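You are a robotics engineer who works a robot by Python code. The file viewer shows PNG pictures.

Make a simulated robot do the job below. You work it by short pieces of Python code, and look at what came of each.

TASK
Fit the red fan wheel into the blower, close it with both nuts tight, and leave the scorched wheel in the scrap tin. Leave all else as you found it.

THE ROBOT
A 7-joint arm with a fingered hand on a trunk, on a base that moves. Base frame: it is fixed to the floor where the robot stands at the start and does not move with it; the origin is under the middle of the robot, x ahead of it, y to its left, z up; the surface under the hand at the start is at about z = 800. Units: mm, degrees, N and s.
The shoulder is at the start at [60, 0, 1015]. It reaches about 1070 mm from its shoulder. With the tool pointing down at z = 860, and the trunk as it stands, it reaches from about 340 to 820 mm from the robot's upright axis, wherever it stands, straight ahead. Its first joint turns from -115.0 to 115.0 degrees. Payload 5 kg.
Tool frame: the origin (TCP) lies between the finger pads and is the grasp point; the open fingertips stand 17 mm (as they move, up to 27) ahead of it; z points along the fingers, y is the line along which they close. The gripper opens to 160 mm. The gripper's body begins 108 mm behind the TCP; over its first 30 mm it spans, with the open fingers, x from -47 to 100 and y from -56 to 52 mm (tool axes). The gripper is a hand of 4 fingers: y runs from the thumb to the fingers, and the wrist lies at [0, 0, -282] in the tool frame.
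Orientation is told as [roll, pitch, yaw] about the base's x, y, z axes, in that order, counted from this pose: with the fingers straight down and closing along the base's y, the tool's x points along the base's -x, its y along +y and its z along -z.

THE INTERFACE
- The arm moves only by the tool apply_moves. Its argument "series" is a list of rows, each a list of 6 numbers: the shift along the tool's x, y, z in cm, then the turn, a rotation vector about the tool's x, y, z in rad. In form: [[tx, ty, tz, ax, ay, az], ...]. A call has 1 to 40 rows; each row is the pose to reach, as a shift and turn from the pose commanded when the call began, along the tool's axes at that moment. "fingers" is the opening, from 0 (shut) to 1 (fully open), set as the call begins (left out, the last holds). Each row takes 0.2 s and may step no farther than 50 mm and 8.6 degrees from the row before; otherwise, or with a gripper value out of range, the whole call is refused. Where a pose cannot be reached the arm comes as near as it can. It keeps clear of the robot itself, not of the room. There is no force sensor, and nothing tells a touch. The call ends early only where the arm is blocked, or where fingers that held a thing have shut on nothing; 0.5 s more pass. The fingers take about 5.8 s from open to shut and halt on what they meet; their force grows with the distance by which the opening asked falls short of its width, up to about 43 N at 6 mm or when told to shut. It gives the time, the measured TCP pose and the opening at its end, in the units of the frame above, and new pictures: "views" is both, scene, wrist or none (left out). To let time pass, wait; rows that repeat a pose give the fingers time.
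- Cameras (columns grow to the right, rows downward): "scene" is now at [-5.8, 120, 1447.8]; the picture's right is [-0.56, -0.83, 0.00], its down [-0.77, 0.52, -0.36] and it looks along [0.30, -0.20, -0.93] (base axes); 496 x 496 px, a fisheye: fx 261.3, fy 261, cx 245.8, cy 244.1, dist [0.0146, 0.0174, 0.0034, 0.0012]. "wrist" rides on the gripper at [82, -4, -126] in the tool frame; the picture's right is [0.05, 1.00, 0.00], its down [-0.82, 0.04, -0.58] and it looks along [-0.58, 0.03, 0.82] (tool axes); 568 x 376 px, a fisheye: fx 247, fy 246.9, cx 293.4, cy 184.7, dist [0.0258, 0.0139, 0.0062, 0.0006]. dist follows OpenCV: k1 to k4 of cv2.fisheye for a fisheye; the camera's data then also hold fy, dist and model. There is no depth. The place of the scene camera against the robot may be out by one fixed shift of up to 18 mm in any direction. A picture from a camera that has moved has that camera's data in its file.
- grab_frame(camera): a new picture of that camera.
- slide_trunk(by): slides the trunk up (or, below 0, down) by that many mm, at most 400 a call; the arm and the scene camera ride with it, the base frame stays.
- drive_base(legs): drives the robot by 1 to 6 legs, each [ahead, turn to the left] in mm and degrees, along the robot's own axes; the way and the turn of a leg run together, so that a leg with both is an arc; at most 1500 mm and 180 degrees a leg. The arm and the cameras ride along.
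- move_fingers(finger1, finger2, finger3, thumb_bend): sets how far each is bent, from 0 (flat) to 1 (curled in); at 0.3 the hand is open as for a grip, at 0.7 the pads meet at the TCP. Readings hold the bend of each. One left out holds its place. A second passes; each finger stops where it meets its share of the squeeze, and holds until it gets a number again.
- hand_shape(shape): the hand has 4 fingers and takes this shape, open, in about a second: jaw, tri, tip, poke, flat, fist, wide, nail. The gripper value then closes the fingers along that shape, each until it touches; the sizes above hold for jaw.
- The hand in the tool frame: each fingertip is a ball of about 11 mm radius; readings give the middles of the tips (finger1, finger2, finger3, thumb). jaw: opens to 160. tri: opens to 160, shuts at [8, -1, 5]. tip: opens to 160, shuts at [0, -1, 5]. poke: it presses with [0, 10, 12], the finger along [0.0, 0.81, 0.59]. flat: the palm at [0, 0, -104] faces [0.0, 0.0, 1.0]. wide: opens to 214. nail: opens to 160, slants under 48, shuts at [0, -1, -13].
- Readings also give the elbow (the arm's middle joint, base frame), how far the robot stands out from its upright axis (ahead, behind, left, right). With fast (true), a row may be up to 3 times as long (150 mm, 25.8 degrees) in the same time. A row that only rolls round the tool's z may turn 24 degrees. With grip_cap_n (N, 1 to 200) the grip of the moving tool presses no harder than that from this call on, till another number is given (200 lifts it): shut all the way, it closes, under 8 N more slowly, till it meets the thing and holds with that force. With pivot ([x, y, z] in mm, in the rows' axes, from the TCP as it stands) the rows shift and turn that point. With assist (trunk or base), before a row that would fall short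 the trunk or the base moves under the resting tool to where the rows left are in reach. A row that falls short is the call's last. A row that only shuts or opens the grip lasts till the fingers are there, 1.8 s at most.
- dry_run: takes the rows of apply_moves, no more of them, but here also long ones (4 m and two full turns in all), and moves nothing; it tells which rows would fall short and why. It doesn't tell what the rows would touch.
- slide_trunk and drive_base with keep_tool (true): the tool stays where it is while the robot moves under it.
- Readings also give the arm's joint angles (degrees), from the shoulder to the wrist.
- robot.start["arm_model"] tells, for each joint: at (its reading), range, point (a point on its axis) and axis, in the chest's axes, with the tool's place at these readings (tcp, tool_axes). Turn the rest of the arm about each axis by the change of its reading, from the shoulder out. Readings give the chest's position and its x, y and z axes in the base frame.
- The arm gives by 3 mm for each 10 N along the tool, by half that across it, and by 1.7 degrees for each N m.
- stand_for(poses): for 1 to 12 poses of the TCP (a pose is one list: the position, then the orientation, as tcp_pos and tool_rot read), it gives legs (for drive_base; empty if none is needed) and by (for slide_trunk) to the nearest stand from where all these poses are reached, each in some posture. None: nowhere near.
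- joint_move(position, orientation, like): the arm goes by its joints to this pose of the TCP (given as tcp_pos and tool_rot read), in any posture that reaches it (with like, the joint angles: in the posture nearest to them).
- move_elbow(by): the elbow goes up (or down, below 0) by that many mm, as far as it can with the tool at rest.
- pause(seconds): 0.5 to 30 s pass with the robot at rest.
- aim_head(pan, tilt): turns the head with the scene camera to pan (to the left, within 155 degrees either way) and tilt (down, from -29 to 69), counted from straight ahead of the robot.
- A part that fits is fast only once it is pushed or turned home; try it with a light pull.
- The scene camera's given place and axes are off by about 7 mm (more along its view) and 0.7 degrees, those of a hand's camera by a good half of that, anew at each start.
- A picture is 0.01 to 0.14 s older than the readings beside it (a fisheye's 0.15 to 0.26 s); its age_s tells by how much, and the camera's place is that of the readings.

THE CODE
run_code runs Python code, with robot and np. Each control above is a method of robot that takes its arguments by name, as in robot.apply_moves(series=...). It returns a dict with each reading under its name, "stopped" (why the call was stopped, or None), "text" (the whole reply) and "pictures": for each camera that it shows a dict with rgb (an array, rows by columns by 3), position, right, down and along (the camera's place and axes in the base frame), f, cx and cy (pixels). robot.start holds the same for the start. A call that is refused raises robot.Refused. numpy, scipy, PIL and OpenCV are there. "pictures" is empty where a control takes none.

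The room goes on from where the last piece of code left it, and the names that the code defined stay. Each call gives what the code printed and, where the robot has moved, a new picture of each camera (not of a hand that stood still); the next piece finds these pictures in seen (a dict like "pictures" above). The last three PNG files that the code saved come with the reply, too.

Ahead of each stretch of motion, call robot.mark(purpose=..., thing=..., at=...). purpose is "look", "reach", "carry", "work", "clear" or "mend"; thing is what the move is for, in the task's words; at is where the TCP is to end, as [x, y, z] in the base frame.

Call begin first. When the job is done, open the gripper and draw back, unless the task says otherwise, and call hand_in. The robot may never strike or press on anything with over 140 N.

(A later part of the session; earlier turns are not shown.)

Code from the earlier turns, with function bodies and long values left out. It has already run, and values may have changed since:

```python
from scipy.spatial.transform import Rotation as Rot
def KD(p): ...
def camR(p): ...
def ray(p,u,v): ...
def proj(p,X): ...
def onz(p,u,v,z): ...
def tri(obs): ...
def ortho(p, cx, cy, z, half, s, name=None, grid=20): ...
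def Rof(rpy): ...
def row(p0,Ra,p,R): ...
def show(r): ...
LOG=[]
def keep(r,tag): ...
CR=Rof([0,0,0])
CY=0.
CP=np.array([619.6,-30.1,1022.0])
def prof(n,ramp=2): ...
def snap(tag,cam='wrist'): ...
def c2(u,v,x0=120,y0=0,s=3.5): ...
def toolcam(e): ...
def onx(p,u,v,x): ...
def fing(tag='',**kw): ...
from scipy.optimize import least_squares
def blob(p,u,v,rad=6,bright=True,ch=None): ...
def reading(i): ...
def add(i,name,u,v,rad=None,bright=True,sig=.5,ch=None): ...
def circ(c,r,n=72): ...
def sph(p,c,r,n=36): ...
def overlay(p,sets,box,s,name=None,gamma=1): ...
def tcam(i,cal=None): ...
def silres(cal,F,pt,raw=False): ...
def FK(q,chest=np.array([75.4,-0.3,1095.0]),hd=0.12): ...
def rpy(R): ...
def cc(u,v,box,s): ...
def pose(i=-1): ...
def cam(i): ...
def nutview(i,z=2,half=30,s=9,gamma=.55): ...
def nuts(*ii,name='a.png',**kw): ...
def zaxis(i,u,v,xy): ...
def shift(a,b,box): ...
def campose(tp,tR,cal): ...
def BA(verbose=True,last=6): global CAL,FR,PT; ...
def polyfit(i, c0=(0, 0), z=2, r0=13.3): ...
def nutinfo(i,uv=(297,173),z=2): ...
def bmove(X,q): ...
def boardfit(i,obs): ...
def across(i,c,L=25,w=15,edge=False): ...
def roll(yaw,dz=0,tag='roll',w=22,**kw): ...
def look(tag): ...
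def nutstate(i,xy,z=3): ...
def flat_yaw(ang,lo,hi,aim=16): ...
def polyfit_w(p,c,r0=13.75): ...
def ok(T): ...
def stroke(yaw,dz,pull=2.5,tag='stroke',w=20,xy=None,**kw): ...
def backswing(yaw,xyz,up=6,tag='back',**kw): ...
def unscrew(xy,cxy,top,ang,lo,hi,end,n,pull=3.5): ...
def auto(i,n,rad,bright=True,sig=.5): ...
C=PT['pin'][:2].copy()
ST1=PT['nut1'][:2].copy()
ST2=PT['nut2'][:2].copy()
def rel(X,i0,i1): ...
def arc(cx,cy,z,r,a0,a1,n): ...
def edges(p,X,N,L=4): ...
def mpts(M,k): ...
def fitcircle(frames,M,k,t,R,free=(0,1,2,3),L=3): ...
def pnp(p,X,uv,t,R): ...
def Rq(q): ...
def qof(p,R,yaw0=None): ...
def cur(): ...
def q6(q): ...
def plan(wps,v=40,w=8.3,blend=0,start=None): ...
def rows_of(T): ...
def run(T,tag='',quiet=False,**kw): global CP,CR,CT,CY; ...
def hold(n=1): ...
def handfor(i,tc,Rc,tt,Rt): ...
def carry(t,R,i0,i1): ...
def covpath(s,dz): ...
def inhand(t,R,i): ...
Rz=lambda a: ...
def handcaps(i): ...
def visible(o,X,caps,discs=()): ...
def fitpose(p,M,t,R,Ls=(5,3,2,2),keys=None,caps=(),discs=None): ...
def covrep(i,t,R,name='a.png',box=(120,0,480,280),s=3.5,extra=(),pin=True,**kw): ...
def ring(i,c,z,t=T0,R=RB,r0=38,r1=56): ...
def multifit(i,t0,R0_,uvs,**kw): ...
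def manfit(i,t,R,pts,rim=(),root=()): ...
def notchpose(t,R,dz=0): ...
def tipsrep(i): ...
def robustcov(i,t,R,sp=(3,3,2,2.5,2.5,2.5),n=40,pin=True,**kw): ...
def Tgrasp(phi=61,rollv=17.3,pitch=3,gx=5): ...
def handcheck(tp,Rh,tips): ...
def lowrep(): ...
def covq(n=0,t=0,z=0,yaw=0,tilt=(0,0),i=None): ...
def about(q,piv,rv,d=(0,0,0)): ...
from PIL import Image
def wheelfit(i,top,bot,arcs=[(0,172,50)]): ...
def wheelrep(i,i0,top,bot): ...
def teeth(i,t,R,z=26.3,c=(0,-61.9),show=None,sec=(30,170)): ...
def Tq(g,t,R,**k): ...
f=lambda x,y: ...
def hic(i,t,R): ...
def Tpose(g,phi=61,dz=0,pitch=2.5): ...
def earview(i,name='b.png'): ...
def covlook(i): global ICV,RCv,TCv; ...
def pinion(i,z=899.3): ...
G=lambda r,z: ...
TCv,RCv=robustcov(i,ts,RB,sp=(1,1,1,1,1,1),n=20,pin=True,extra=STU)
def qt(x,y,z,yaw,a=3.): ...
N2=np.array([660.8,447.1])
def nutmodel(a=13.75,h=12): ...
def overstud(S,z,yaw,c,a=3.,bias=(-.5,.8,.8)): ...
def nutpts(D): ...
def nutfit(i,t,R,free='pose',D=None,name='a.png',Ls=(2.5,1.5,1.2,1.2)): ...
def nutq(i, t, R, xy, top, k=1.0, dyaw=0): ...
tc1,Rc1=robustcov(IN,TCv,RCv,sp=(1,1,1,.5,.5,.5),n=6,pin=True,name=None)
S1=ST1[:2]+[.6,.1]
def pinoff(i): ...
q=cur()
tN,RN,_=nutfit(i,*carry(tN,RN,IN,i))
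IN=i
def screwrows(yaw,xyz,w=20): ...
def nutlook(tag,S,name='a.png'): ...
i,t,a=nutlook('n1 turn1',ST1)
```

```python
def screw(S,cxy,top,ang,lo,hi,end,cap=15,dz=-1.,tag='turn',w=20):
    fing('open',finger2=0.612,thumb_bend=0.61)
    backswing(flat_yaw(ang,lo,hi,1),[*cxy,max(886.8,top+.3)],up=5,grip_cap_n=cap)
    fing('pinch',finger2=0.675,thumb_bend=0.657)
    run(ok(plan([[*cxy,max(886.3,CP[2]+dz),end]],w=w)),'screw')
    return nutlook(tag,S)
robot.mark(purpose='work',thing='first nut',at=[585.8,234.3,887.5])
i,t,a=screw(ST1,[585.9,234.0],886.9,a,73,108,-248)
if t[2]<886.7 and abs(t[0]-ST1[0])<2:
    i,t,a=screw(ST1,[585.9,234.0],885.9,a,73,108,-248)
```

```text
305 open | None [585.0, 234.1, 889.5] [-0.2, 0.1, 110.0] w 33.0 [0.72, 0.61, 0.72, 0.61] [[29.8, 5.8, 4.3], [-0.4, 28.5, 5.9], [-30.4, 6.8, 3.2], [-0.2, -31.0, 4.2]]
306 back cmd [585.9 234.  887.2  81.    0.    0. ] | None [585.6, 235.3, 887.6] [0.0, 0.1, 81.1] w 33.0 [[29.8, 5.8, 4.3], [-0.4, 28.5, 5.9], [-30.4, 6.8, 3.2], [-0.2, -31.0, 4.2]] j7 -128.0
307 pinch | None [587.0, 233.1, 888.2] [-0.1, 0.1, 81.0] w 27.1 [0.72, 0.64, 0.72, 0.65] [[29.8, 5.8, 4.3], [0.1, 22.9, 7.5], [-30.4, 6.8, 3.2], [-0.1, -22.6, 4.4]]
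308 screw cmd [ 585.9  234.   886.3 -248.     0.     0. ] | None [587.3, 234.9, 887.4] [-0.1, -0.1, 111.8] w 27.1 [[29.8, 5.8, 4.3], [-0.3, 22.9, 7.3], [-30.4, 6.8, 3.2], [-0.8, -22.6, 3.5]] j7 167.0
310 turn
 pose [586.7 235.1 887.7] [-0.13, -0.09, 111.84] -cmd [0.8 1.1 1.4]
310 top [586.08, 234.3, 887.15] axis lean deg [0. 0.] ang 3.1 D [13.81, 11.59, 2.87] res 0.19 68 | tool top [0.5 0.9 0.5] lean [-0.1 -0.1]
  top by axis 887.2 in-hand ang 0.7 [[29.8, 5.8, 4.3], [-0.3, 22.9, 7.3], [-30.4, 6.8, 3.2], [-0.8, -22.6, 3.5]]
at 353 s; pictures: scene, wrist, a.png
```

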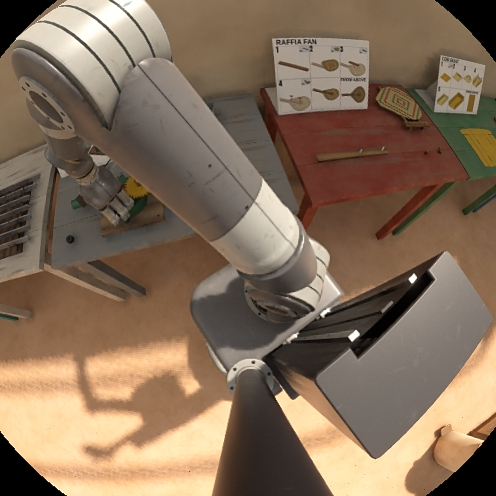

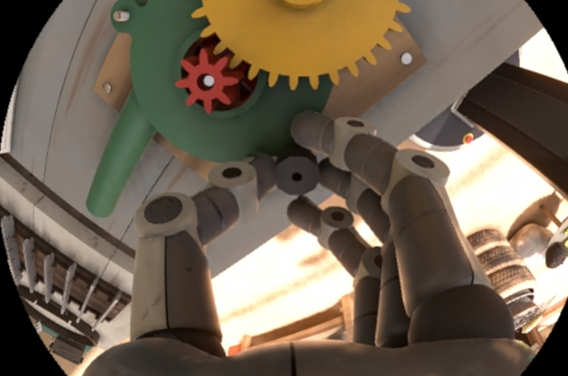

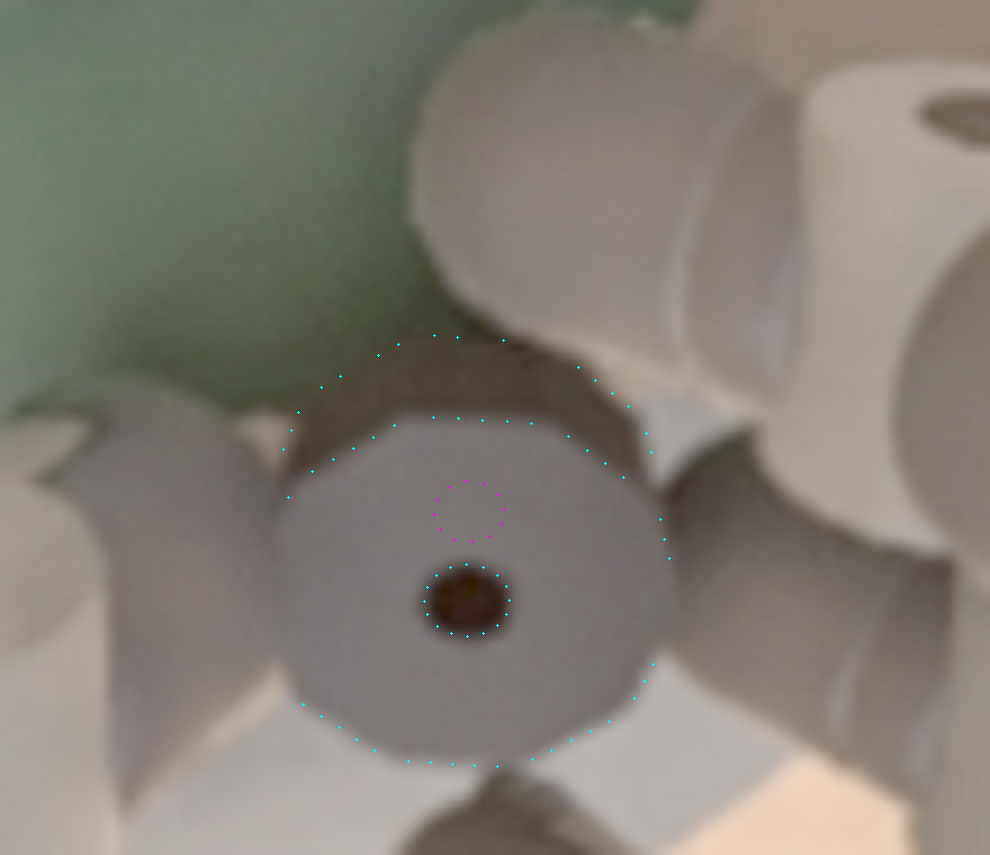

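```python
LM0=[np.array([*C,895.4]),onz(cam(298),60+1153.5/3.5-.5,160.5/3.5-.5,820),onz(cam(298),60+188/3.5-.5,374.5/3.5-.5,820)]
fr=[22,28,32,38,44,50,295,298,301,304,310]
def lmobs(j,LM): return np.array([blob(cam(j),*proj(cam(j),X[None])[0],r) for X,r in zip(LM,(6.5,9,7))])
def camfix(j,LM):
    uv=lmobs(j,LM);w=np.array([1,1,.5])[:,None]
    s=least_squares(lambda d:np.r_[((proj(cam(j),np.array(LM)+d)-uv)*w).ravel(),.25*d],np.zeros(3));return s.x,np.abs(s.fun).max()
LM=[np.mean([onz(cam(j),*lmobs(j,LM0)[k],LM0[k][2]) for j in fr],0) for k in range(3)];print(LM)
import io,contextlib
def nutabs(j,S,LM,name=None):
    with contextlib.redirect_stdout(io.StringIO()):
        uv=blob(cam(j),297,176,11,False);X=zaxis(j,*uv,S)[0];ang=polyfit_w(cam(j),X)[3];t,R,_=nutfit(j,X,Rz(ang),name=name,Ls=(3,2.5,2,1.5,1.2))
    d,e=camfix(j,LM);X2=zaxis(j,*uv,S[:2]+d[:2])[0]-d
    print(j,LOG[j]['tag'],'camerr',d,round(e,2),'top',(t-d).round(2).tolist(),'by axis',round(X2[2],2),'lean',np.degrees(R[:2,2]).round(1),'ang',round(np.degrees(np.arctan2(R[1,0],R[0,0]))%36,1));return t-d,R
for j in [8,11,22,28,32,38,44,50,301,304,310]:
    try: nutabs(j,ST1,LM,'a.png' if j==310 else None)
    except Exception as e: print(j,e)
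Image.fromarray(np.vstack([np.hstack([overlay(cam(j),[],(262,135,332,205),6,None,gamma=.45) for j in q]) for q in ((11,32,38),(44,304,310))])).save('b.png')
```

```text
[array([649.8, 196.8, 895.4]), array([536.7, 136.9, 820. ]), array([760.9, 257.1, 820. ])]
8 at near camerr [-0.1 -0.2 -0.5] 0.24 top [585.78, 234.65, 883.82] by axis 884.72 lean [ 0.1 -1.1] ang 33.5
11 pinched camerr [-0.2 -0.1 -0.2] 0.35 top [586.15, 234.19, 884.39] by axis 884.31 lean [-1.1 -0.6] ang 33.7
22 t1c camerr [1.1 1.1 0.2] 3.03 top [584.7, 233.12, 885.41] by axis 884.54 lean [-1.2 -0.2] ang 2.3
28 wound camerr [-0.1 -0.2 -0.2] 0.37 top [585.98, 234.63, 884.66] by axis 885.35 lean [-0.4 -0.8] ang 3.4
32 t2 camerr [-0.2 -0.2 -0.1] 0.38 top [585.68, 235.09, 884.65] by axis 886.22 lean [-0.1 -1.7] ang 34.4
38 t3 camerr [-0.8 -0.1 -0.2] 0.27 top [585.85, 234.46, 886.76] by axis 887.3 lean [-0.3 -1. ] ang 23.0
44 turn camerr [-0.5 -0.5 -0. ] 0.13 top [585.89, 234.51, 887.55] by axis 888.08 lean [-0.5 -0.5] ang 1.0
50 turn camerr [-0.1 -0.2 -0.2] 0.46 top [584.62, 235.91, 890.7] by axis 893.9 lean [-2.3  3.7] ang 31.7
301 nut1 on stud camerr [0.2 0.1 0.1] 0.41 top [585.86, 234.88, 887.3] by axis 888.47 lean [ 0.2 -0.7] ang 32.8
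304 n1 turn1 camerr [ 0.3 -0.5  0.2] 0.29 top [585.91, 234.73, 886.5] by axis 887.37 lean [-0.2 -1.1] ang 8.4
310 turn camerr [0.  0.2 0.4] 0.09 top [585.82, 234.48, 886.08] by axis 886.6 lean [-0.2 -1. ] ang 3.3
at 353 s; pictures: a.png, b.png
```

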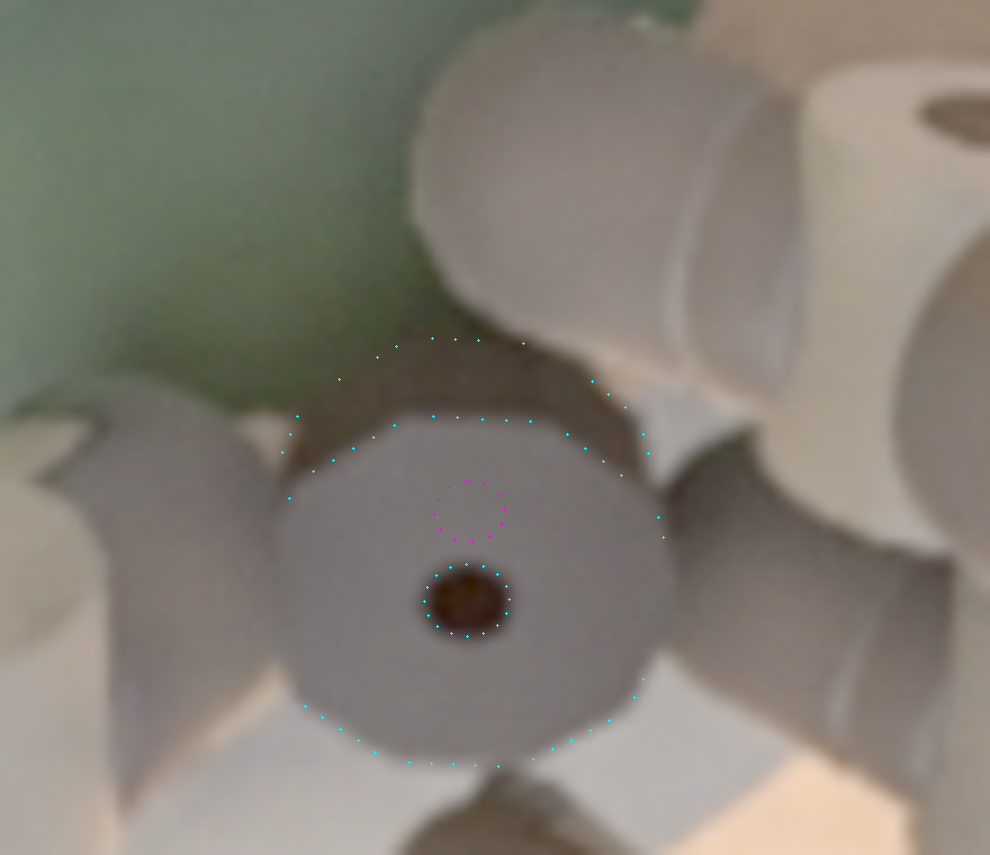

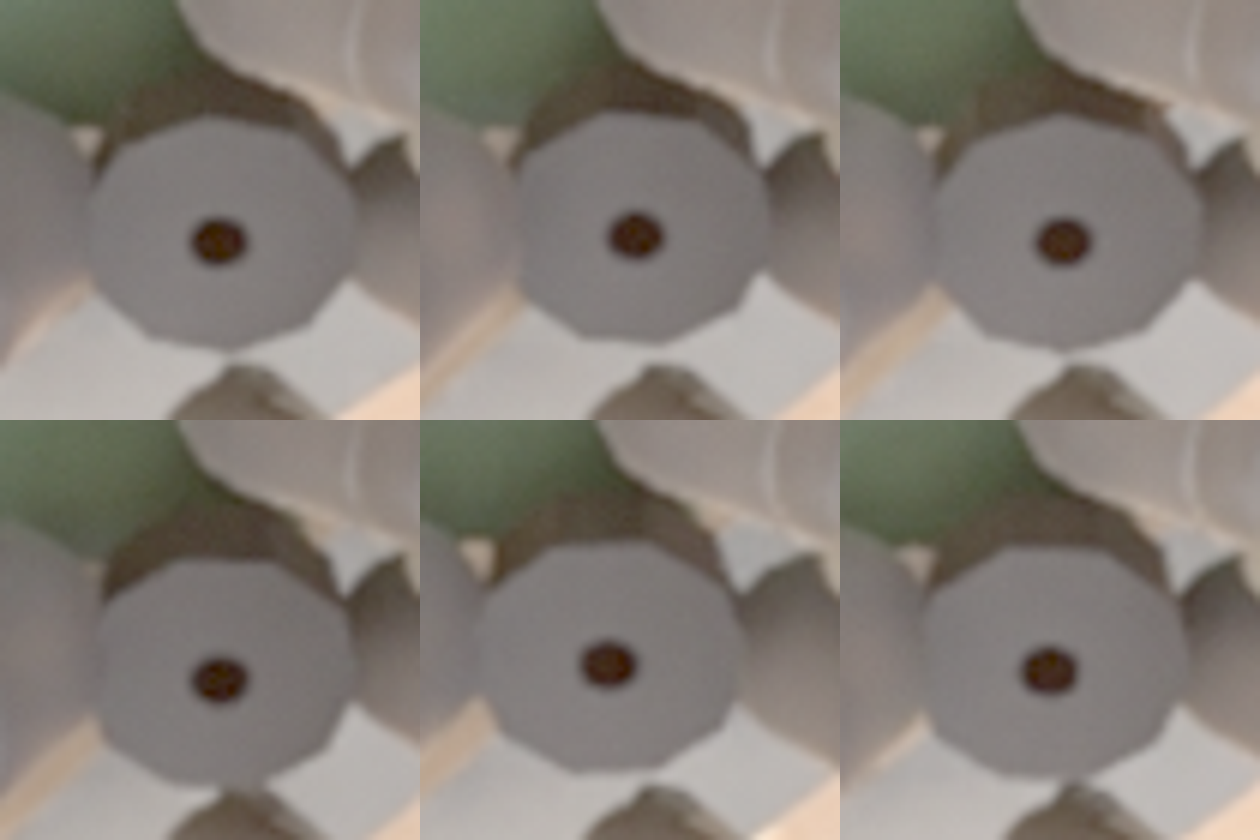

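```python
robot.mark(purpose='work',thing='first nut',at=[585.8,234.3,887.5])
i,t,a=screw(ST1,[585.9,234.0],886.2,a,76,112,-248);t,R=nutabs(i,ST1,LM)
if t[2]>884.6:
    i,t,a=screw(ST1,[585.9,234.0],885.2,a,76,112,-248);t,R=nutabs(i,ST1,LM)
```

```text
311 open | None [584.0, 234.4, 888.2] [0.0, -0.1, 112.1] w 33.0 [0.72, 0.61, 0.72, 0.6] [[29.8, 5.8, 4.3], [0.2, 27.7, 7.0], [-30.4, 6.8, 3.2], [0.5, -31.0, 3.7]]
312 back cmd [585.9 234.  886.8  76.    0.    0. ] | None [584.3, 234.5, 888.2] [0.0, -0.2, 76.1] w 32.8 [[29.8, 5.8, 4.3], [-0.7, 28.3, 5.9], [-30.4, 6.8, 3.2], [0.5, -31.0, 3.7]] j7 -124.0
313 pinch | None [587.7, 235.1, 887.9] [-0.1, -0.2, 76.1] w 26.8 [0.72, 0.63, 0.72, 0.66] [[29.8, 5.8, 4.3], [0.2, 22.7, 7.5], [-30.4, 6.8, 3.2], [-0.3, -22.5, 5.0]]
314 screw cmd [ 585.9  234.   886.3 -248.     0.     0. ] | None [584.3, 234.0, 886.8] [0.3, 0.0, 111.9] w 28.5 [[29.8, 5.8, 4.3], [0.5, 22.5, 7.3], [-30.4, 6.8, 3.2], [0.2, -25.5, 5.2]] j7 165.4
316 turn
 pose [586.5 235.1 888. ] [-0.05, 0.0, 112.1] -cmd [0.6 1.1 1.7]
316 top [586.49, 234.8, 885.27] axis lean deg [0. 0.] ang 7.4 D [13.81, 11.59, 2.87] res 0.11 60 | tool top [0.3 0.1 2.7] lean [ 0.  -0.1]
  top by axis 885.9 in-hand ang -3.3 [[29.8, 5.8, 4.3], [-0.6, 22.5, 8.6], [-30.4, 6.8, 3.2], [0.5, -22.6, 5.5]]
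316 turn camerr [ 0.6  0.3 -0. ] 0.22 top [585.75, 234.71, 884.86] by axis 885.87 lean [-0.8 -1. ] ang 7.1
317 open | None [583.6, 235.8, 887.1] [0.3, 0.1, 112.2] w 33.9 [0.72, 0.61, 0.72, 0.61] [[29.8, 5.8, 4.3], [0.0, 27.4, 6.3], [-30.4, 6.8, 3.2], [-0.3, -32.3, 5.0]]
318 back cmd [585.9 234.  886.8  80.    0.    0. ] | None [586.6, 234.6, 888.1] [0.2, 0.0, 80.1] w 33.1 [[29.8, 5.8, 4.3], [0.0, 27.4, 6.3], [-30.4, 6.8, 3.2], [-0.6, -31.4, 3.8]] j7 -129.0
319 pinch | None [586.9, 236.0, 887.3] [0.1, -0.1, 80.1] w 26.6 [0.72, 0.63, 0.72, 0.65] [[29.8, 5.8, 4.3], [-0.3, 23.3, 7.6], [-30.4, 6.8, 3.2], [0.0, -22.7, 4.1]]
320 screw cmd [ 585.9  234.   886.3 -248.     0.     0. ] | None [586.4, 234.7, 887.6] [-0.2, 0.1, 111.7] w 26.6 [[29.8, 5.8, 4.3], [0.3, 23.9, 7.8], [-30.4, 6.8, 3.2], [0.5, -21.5, 4.6]] j7 164.2
322 turn
 pose [587.1 235.  887.3] [-0.19, 0.14, 111.8] -cmd [1.2 1.  1. ]
322 top [585.78, 233.79, 884.79] axis lean deg [0. 0.] ang 4.4 D [13.81, 11.59, 2.87] res 0.11 60 | tool top [0.6 1.7 2.5] lean [ 0.1 -0.2]
  top by axis 884.5 in-hand ang -0.6 [[29.8, 5.8, 4.3], [0.3, 23.9, 7.8], [-30.4, 6.8, 3.2], [0.5, -21.5, 4.6]]
322 turn camerr [-0.2 -0.5  0.1] 0.28 top [585.85, 234.57, 884.14] by axis 884.89 lean [-0.7 -0.9] ang 4.4
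at 375 s; pictures: scene, wrist, a.png
```

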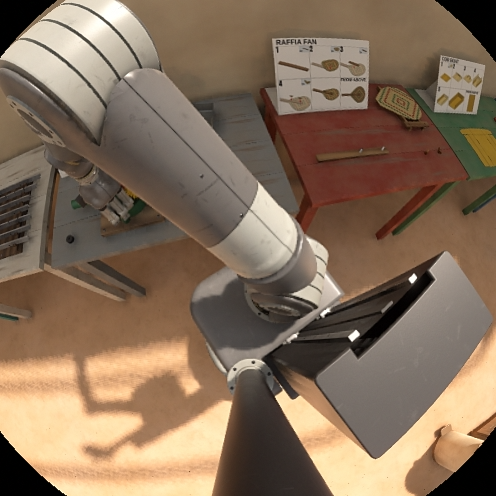

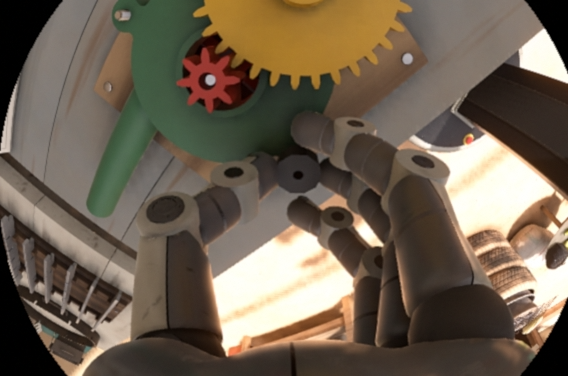

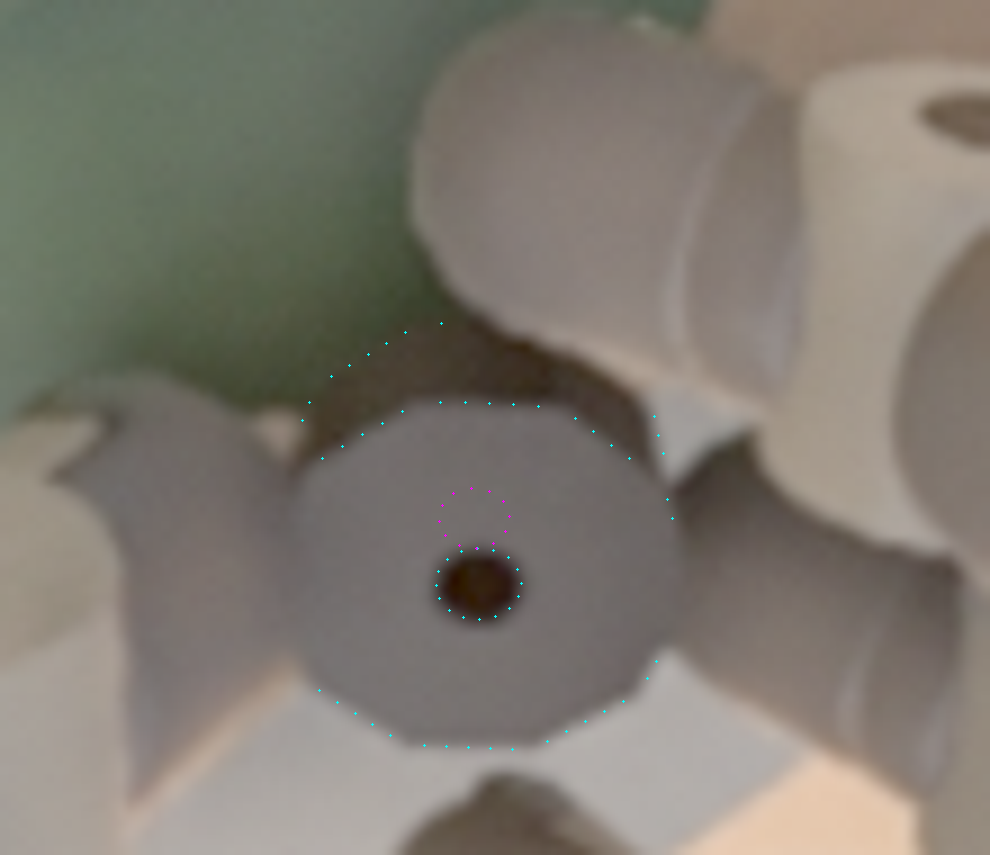

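```python
cxy=[585.9,234.0]
fing('open',finger2=0.612,thumb_bend=0.61)
backswing(flat_yaw(a,60,95,1),[*cxy,886.5],up=5,grip_cap_n=22)
fing('pinch',finger2=0.675,thumb_bend=0.657)
def seg(d,S,cxy,z=886.3,w=14,**kw):
    run(ok(plan([[*cxy,z,CY-d]],w=w)),'tighten',**kw)
    with contextlib.redirect_stdout(io.StringIO()): i,t,a=nutlook('tighten',S)
    P,R_=pose(i);ih=(rpy(R_)[2]-a+18)%36-18
    print('   ',i,'nut ang',round(a,1),'in hand',round(ih,1),'top',t,'in tool',R_.T@(t-P),'hand-cmd',P-CP);return i,t,a,ih
ids=[]
for d in (126,54,54,54):
    i,t,a2,ih=seg(d,ST1,cxy,w=20 if d>100 else 14);ids.append(i)
    stuck=abs((a2-a+18)%36-18)<6;a=a2
    if abs(ih)>7 or stuck: break
Image.fromarray(np.hstack([overlay(cam(j),[],(262,135,332,205),6,None,gamma=.5) for j in ids])).save('b.png')
```

```text
323 open | None [585.2, 234.9, 886.8] [-0.1, 0.1, 112.2] w 32.7 [0.72, 0.61, 0.72, 0.61] [[29.8, 5.8, 4.3], [-0.5, 28.1, 6.9], [-30.4, 6.8, 3.2], [0.1, -31.4, 4.6]]
324 back cmd [585.9 234.  886.5  77.    0.    0. ] | None [585.0, 234.2, 888.3] [0.0, -0.1, 77.3] w 32.6 [[29.8, 5.8, 4.3], [0.7, 28.4, 6.9], [-30.4, 6.8, 3.2], [0.1, -31.4, 4.6]] j7 -126.2
325 pinch | None [586.1, 235.7, 887.2] [-0.1, -0.1, 77.1] w 27.4 [0.72, 0.64, 0.72, 0.65] [[29.8, 5.8, 4.3], [0.4, 21.3, 8.2], [-30.4, 6.8, 3.2], [0.3, -23.4, 5.0]]
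326 tighten cmd [585.9 234.  886.3 -49.    0.    0. ] | None [585.2, 233.3, 887.0] [0.2, 0.2, -48.9] w 26.5 [[29.8, 5.8, 4.3], [-0.8, 22.5, 7.9], [-30.4, 6.8, 3.2], [0.1, -22.1, 3.7]] j7 -12.4
    328 nut ang 20.4 in hand 2.7 top [586.3 234.7 884.1] in tool [-0.1  1.5  1.8] hand-cmd [-0.8 -0.2 -0.4]
329 tighten cmd [ 585.9  234.   886.3 -103.     0.     0. ] | None [584.3, 234.4, 887.3] [0.2, 0.1, -102.5] w 26.3 [[29.8, 5.8, 4.3], [0.6, 24.1, 7.5], [-30.4, 6.8, 3.2], [0.1, -22.1, 3.7]] j7 35.7
    331 nut ang 12.7 in hand -7.2 top [586.6 233.5 883.6] in tool [-0.7  2.3  2.7] hand-cmd [-1.5  0.7  0. ]
at 385 s; pictures: scene, wrist, a.png, b.png
```

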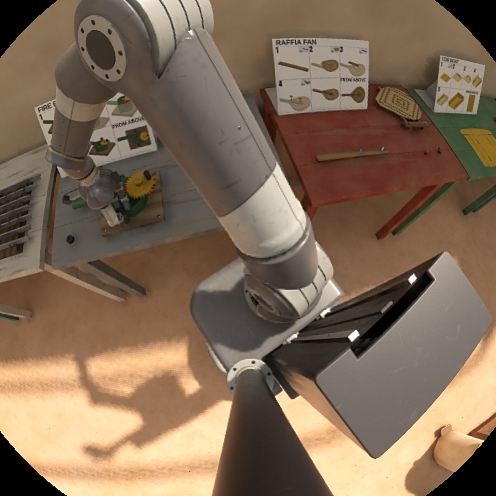

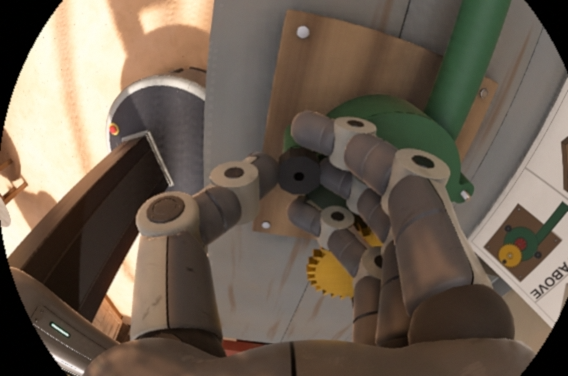

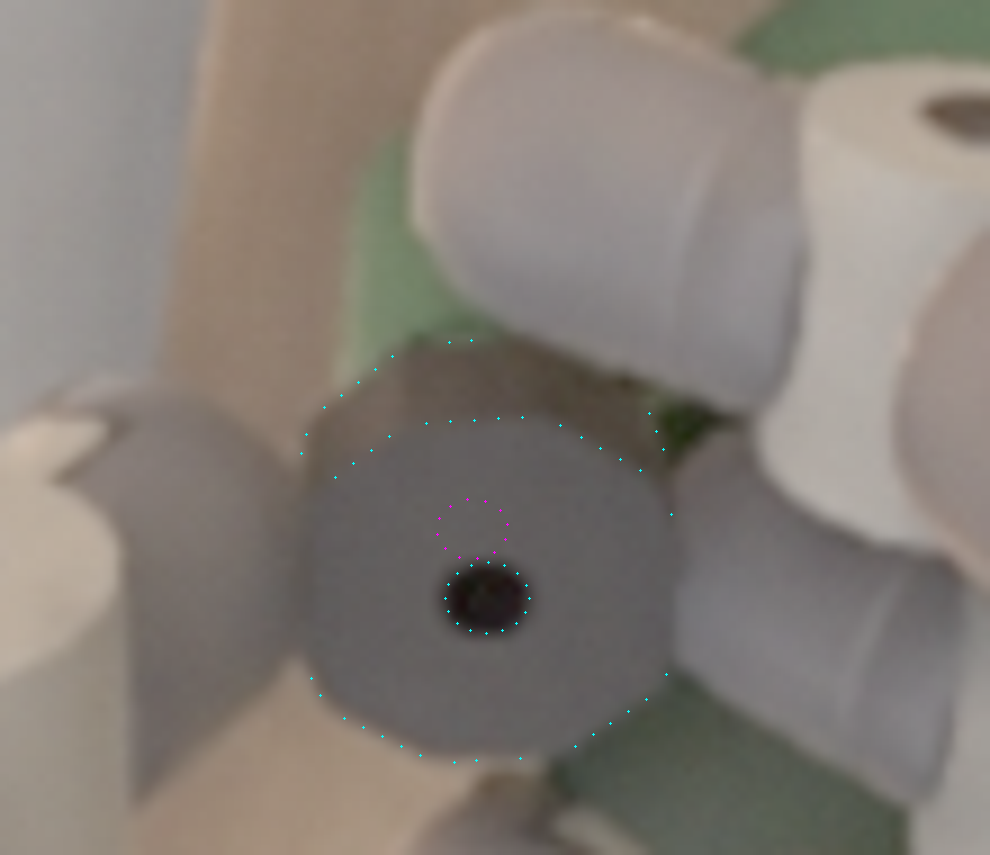

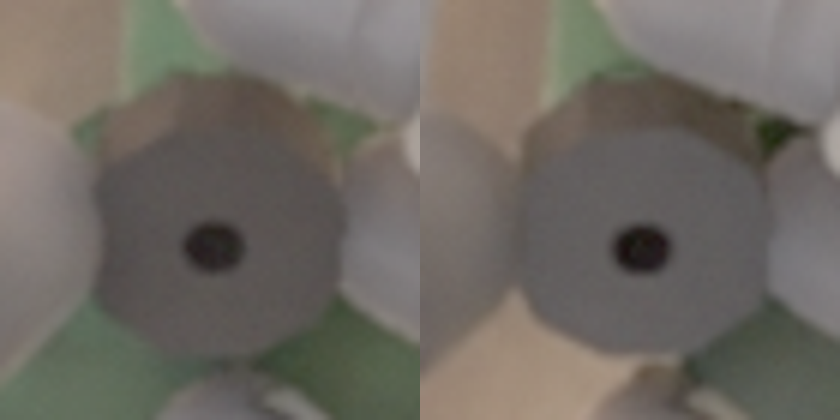

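```python
ids=[i]
for d in (20,20,20):
    i,t,a2,ih=seg(d,ST1,cxy,w=8,grip_cap_n=30);ids.append(i)
    mv=(a-a2+5)%36-5;a=a2;print('   moved',round(mv,1))
    if mv<2.5: break
Image.fromarray(np.hstack([overlay(cam(j),[],(262,135,332,205),6,None,gamma=.5) for j in ids])).save('b.png')
```

```text
332 tighten cmd [ 585.9  234.   886.3 -123.     0.     0. ] | None [588.3, 235.0, 887.6] [0.3, 0.0, -122.6] w 28.5 [[29.8, 5.8, 4.3], [-0.2, 21.7, 8.0], [-30.4, 6.8, 3.2], [0.2, -25.1, 4.7]] j7 53.4
    334 nut ang 9.0 in hand 12.4 top [586.4 232.8 883.2] in tool [-2.1  1.2  3.3] hand-cmd [0.6 1.3 0.1]
   moved 3.7
335 tighten cmd [ 585.9  234.   886.3 -143.     0.     0. ] | None [585.2, 235.6, 887.8] [0.1, 0.1, -142.9] w 26.4 [[29.8, 5.8, 4.3], [0.4, 24.2, 9.0], [-30.4, 6.8, 3.2], [0.3, -22.4, 5.3]] j7 71.1
    337 nut ang 9.4 in hand -8.5 top [586.1 233.7 883.3] in tool [-0.5  0.2  3. ] hand-cmd [ 0.4  0.2 -0. ]
   moved -0.4
at 389 s; pictures: scene, wrist, a.png, b.png
```

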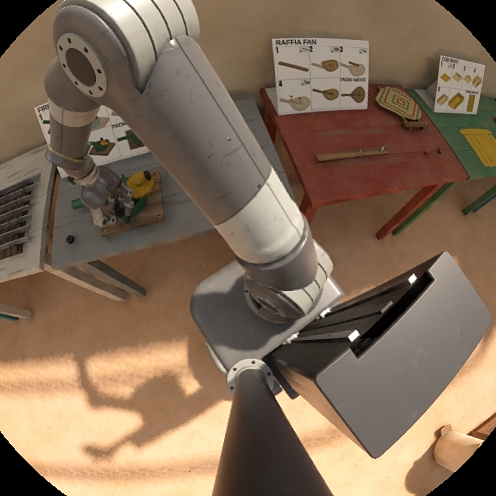

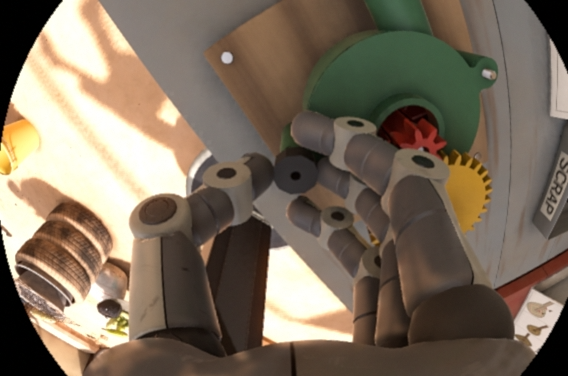

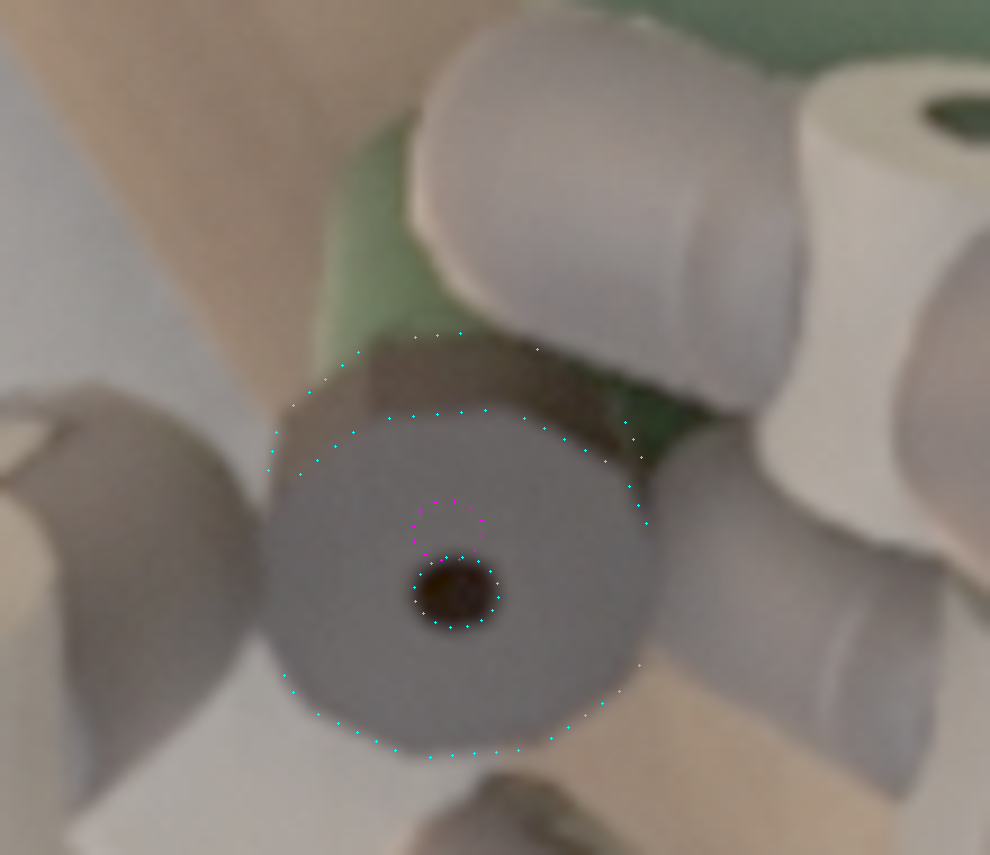

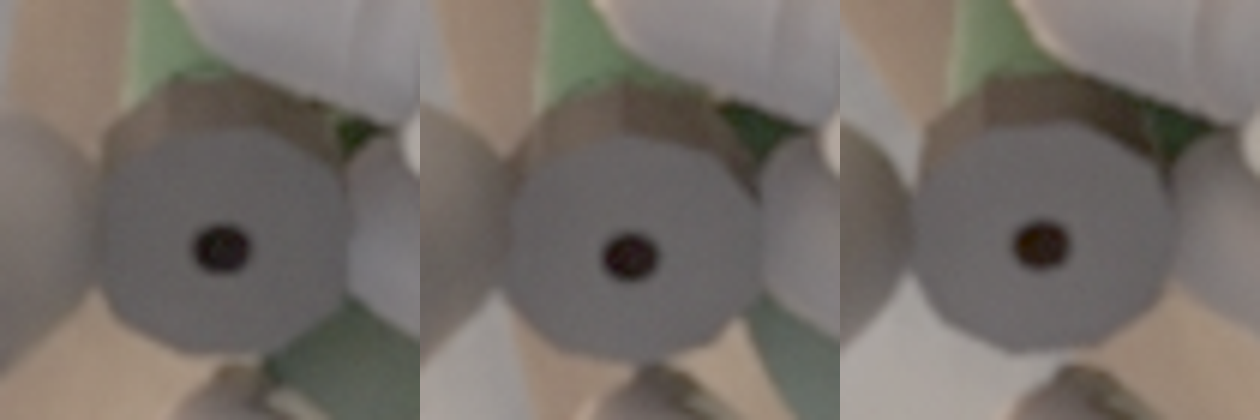

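```python
ids=[i]
i,t,a2,ih=seg(54,ST1,cxy,w=9,grip_cap_n=42);ids.append(i);print('   moved',round((a-a2+5)%36-5,1),reading(i)['fingertips']);a=a2
Image.fromarray(np.hstack([overlay(cam(j),[],(262,135,332,205),6,None,gamma=.5) for j in ids])).save('b.png')
```

```text
338 tighten cmd [ 585.9  234.   886.3 -197.     0.     0. ] | None [583.6, 233.1, 886.4] [0.1, -0.1, 163.0] w 28.6 [[29.8, 5.8, 4.3], [-0.5, 21.8, 7.8], [-30.4, 6.8, 3.2], [0.7, -24.7, 4.6]] j7 119.5
    340 nut ang 8.2 in hand 10.8 top [586.1 233.9 884. ] in tool [2.  0.4 2.5] hand-cmd [-1.5  0.9  0.2]
   moved 1.2 [[29.8, 5.8, 4.3], [-0.5, 21.8, 7.8], [-30.4, 6.8, 3.2], [0.7, -24.7, 4.6]]
at 392 s; pictures: scene, wrist, a.png, b.png
```

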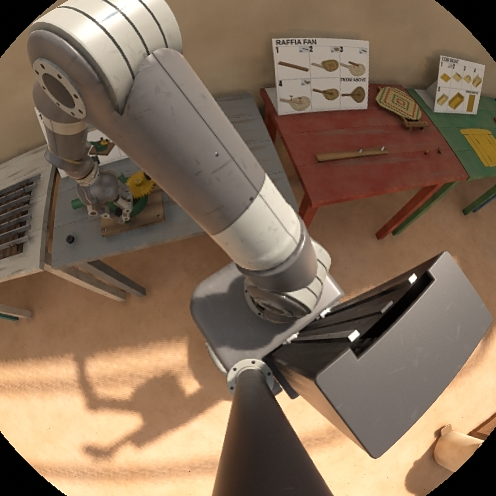

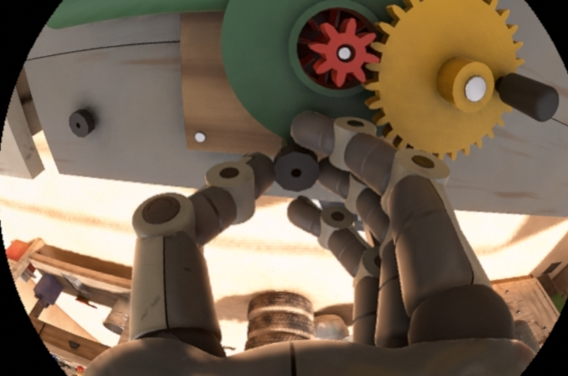

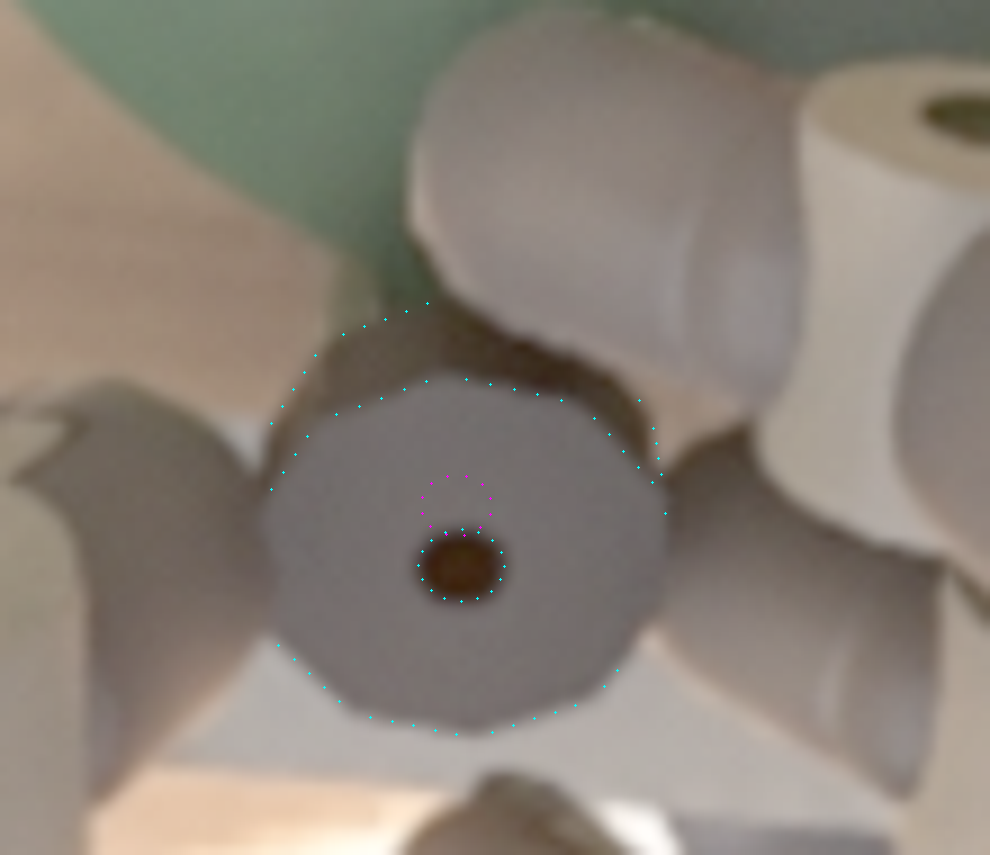

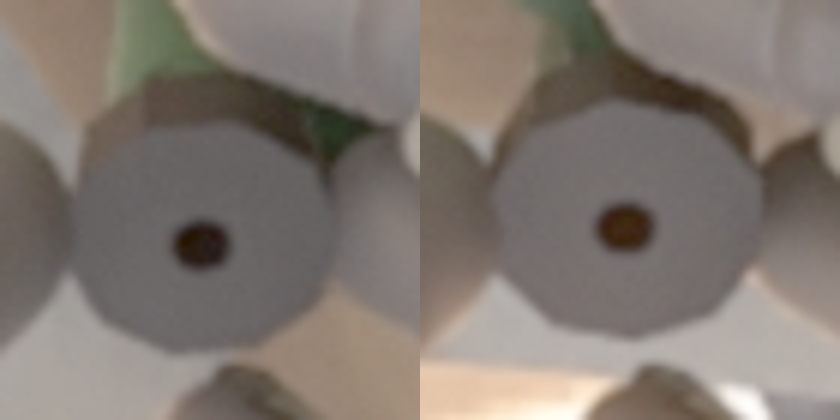

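```python
A1=a
run(ok(plan([[*cxy,889.3,CY]],v=2)),'light pull',grip_cap_n=20);snap('pulled');nutfit(len(LOG)-1,t,Rz(a),'up',name=None)
robot.mark(purpose='clear',thing='first nut',at=[586,236,915])
fing('open',finger2=0.603,thumb_bend=0.603)
robot.mark(purpose='reach',thing='second nut',at=[660.8,447.1,820])
y0=CY;qe=qt(662.3,446.3,838,-55.8,0)
T=plan([[*cxy,918,y0+4],[610,320,925,y0+62],[655,430,885,-68],qe],v=30,blend=22)
run(ok(T),'over nut2',grip_cap_n=14)
i=look('over nut2');print(reading(i)['fingertips'])
uv=blob(cam(i),*proj(cam(i),np.array([[*N2,817.3]]))[0],8,False);X=onz(cam(i),*uv,817.3);pf=polyfit_w(cam(i),X);print(X,pf)
overlay(cam(i),[circ(X,14,30)],(230,90,370,220),7,'a.png',gamma=.5)
```

```text
341 light pull cmd [ 585.9  234.   889.3 -197.     0.     0. ] | None [584.5, 236.3, 888.8] [0.0, -0.1, 163.0] w 27.0 [[29.8, 5.8, 4.3], [0.2, 23.1, 7.9], [-30.4, 6.8, 3.2], [-0.1, -22.9, 6.5]] j7 119.4
342 pulled
342 top [585.82, 234.64, 883.59] axis lean deg [0. 0.] ang 9.3 D [13.81, 11.59, 2.87] res 0.11 62 | tool top [1.6 1.1 5.3] lean [-0.1 -0. ]
343 open | None [586.2, 233.6, 890.4] [0.1, -0.1, 163.1] w 34.8 [0.72, 0.6, 0.72, 0.6] [[29.8, 5.8, 4.3], [0.4, 29.8, 6.8], [-30.4, 6.8, 3.2], [0.4, -34.0, 4.2]]
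344 over nut2 cmd [662.3 446.3 838.  -55.8   0.   -0. ] | None [661.1, 446.6, 838.9] [-0.3, 0.0, -55.8] w 34.6 [[29.8, 5.8, 4.3], [0.4, 29.8, 6.8], [-30.4, 6.8, 3.2], [-0.3, -33.2, 3.3]] j7 -1.9
346 over nut2
 pose [661.4 446.9 839.4] [-0.17, 0.04, -55.87] -cmd [-0.9  0.6  1.4]
[[29.8, 5.8, 4.3], [0.4, 29.8, 6.8], [-30.4, 6.8, 3.2], [-0.3, -33.2, 3.3]]
[661.1 446.6 817.3] [661.  446.5  13.7  11.3]
at 398 s; pictures: scene, wrist, a.png
```

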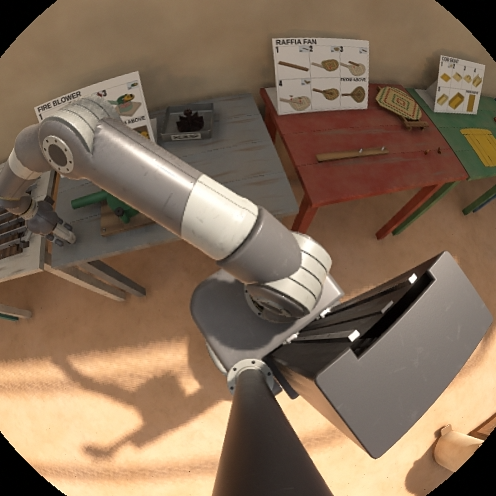

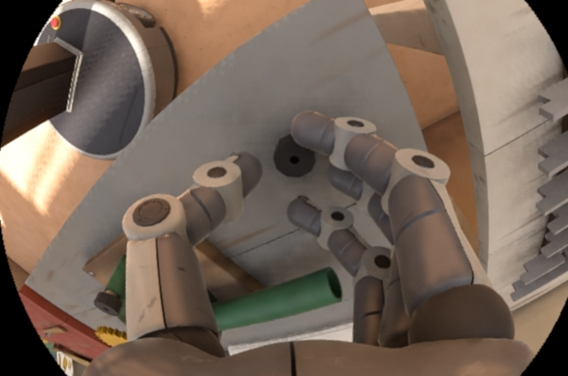

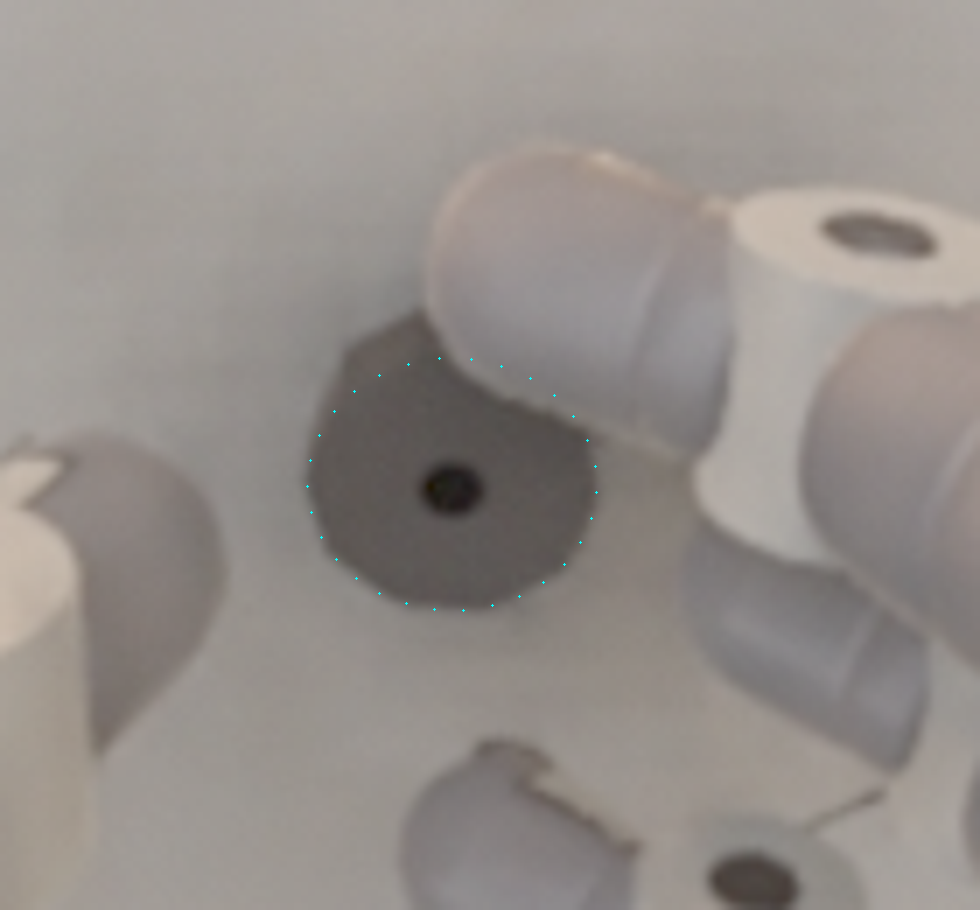

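```python
run(ok(plan([[662.3,445.9,818.5,-60]],v=7)),'at nut2')
fing('pinch',finger2=0.665,thumb_bend=0.657)
snap('nut2 pinched');i=len(LOG)-1
tN,RN,_=nutfit(i,onz(cam(i),*blob(cam(i),294,175,10,False),817.3),Rz(11.3),name='b.png');IN=i
c=pose(i)[1].T@(tN-pose(i)[0]);assert abs(c[0])<2 and c[2]<5.2
robot.mark(purpose='carry',thing='second nut',at=[722.8,183.1,892])
qe=overstud(ST2,921,92,[c[0],c[1],20],a=0);print(qe)
T=plan([[662.3,445.9,852,-56],[680,370,925,-5],[*qe[:2],932,92],qe],v=26,blend=25)
run(ok(T),'nut2 over stud')
i=look('nut2 over stud');print(reading(i)['fingertips'])
tN,RN,_=nutfit(i,*carry(tN,RN,IN,i),Ls=(3.5,2.5,2,1.5,1.2,1.2));IN=i;print('bottom',tN-17*RN[:,2],'stud',ST2,'pin',pinoff(i))
```

```text
347 at nut2 cmd [662.3 445.9 818.5 -60.    0.    0. ] | None [661.0, 447.0, 819.5] [-0.1, 0.2, -59.9] w 34.6 [[29.8, 5.8, 4.3], [0.4, 29.8, 6.8], [-30.4, 6.8, 3.2], [-0.3, -33.2, 3.3]] j7 3.0
348 pinch | None [661.0, 447.1, 819.4] [-0.1, 0.2, -59.9] w 27.3 [0.72, 0.64, 0.72, 0.64] [[29.8, 5.8, 4.3], [0.3, 23.5, 6.1], [-30.4, 6.8, 3.2], [0.6, -24.1, 3.9]]
349 nut2 pinched
349 top [660.47, 447.87, 818.27] axis lean deg [-0.9 -1.1] ang 13.9 D [13.81, 11.59, 2.87] res 0.11 61 | tool top [0.8 0.3 1.6] lean [-0.3 -1.5]
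[723.6 183.2 920.2  92.   -0.    0. ]
350 nut2 over stud cmd [723.6 183.2 920.2  92.   -0.    0. ] | None [721.9, 185.7, 920.0] [0.1, 0.0, 92.2] w 26.3 [[29.8, 5.8, 4.3], [0.8, 23.9, 7.5], [-30.4, 6.8, 3.2], [-0.3, -22.2, 4.3]] j7 -161.8
352 nut2 over stud
 pose [722.4 185.4 920.2] [0.01, 0.02, 92.14] -cmd [-1.2  2.2 -0. ]
[[29.8, 5.8, 4.3], [0.8, 23.9, 7.5], [-30.4, 6.8, 3.2], [-0.3, -22.2, 4.3]]
352 top [719.82, 184.89, 918.13] axis lean deg [-3.7 -1.8] ang 21.3 D [13.81, 11.59, 2.87] res 0.1 62 | tool top [0.4 2.6 2. ] lean [1.7 3.7]
bottom [720.9 185.4 901.2] stud [722.8 183.1] pin [-2.7 -1.9]
at 406 s; pictures: scene, wrist, b.png, a.png
```

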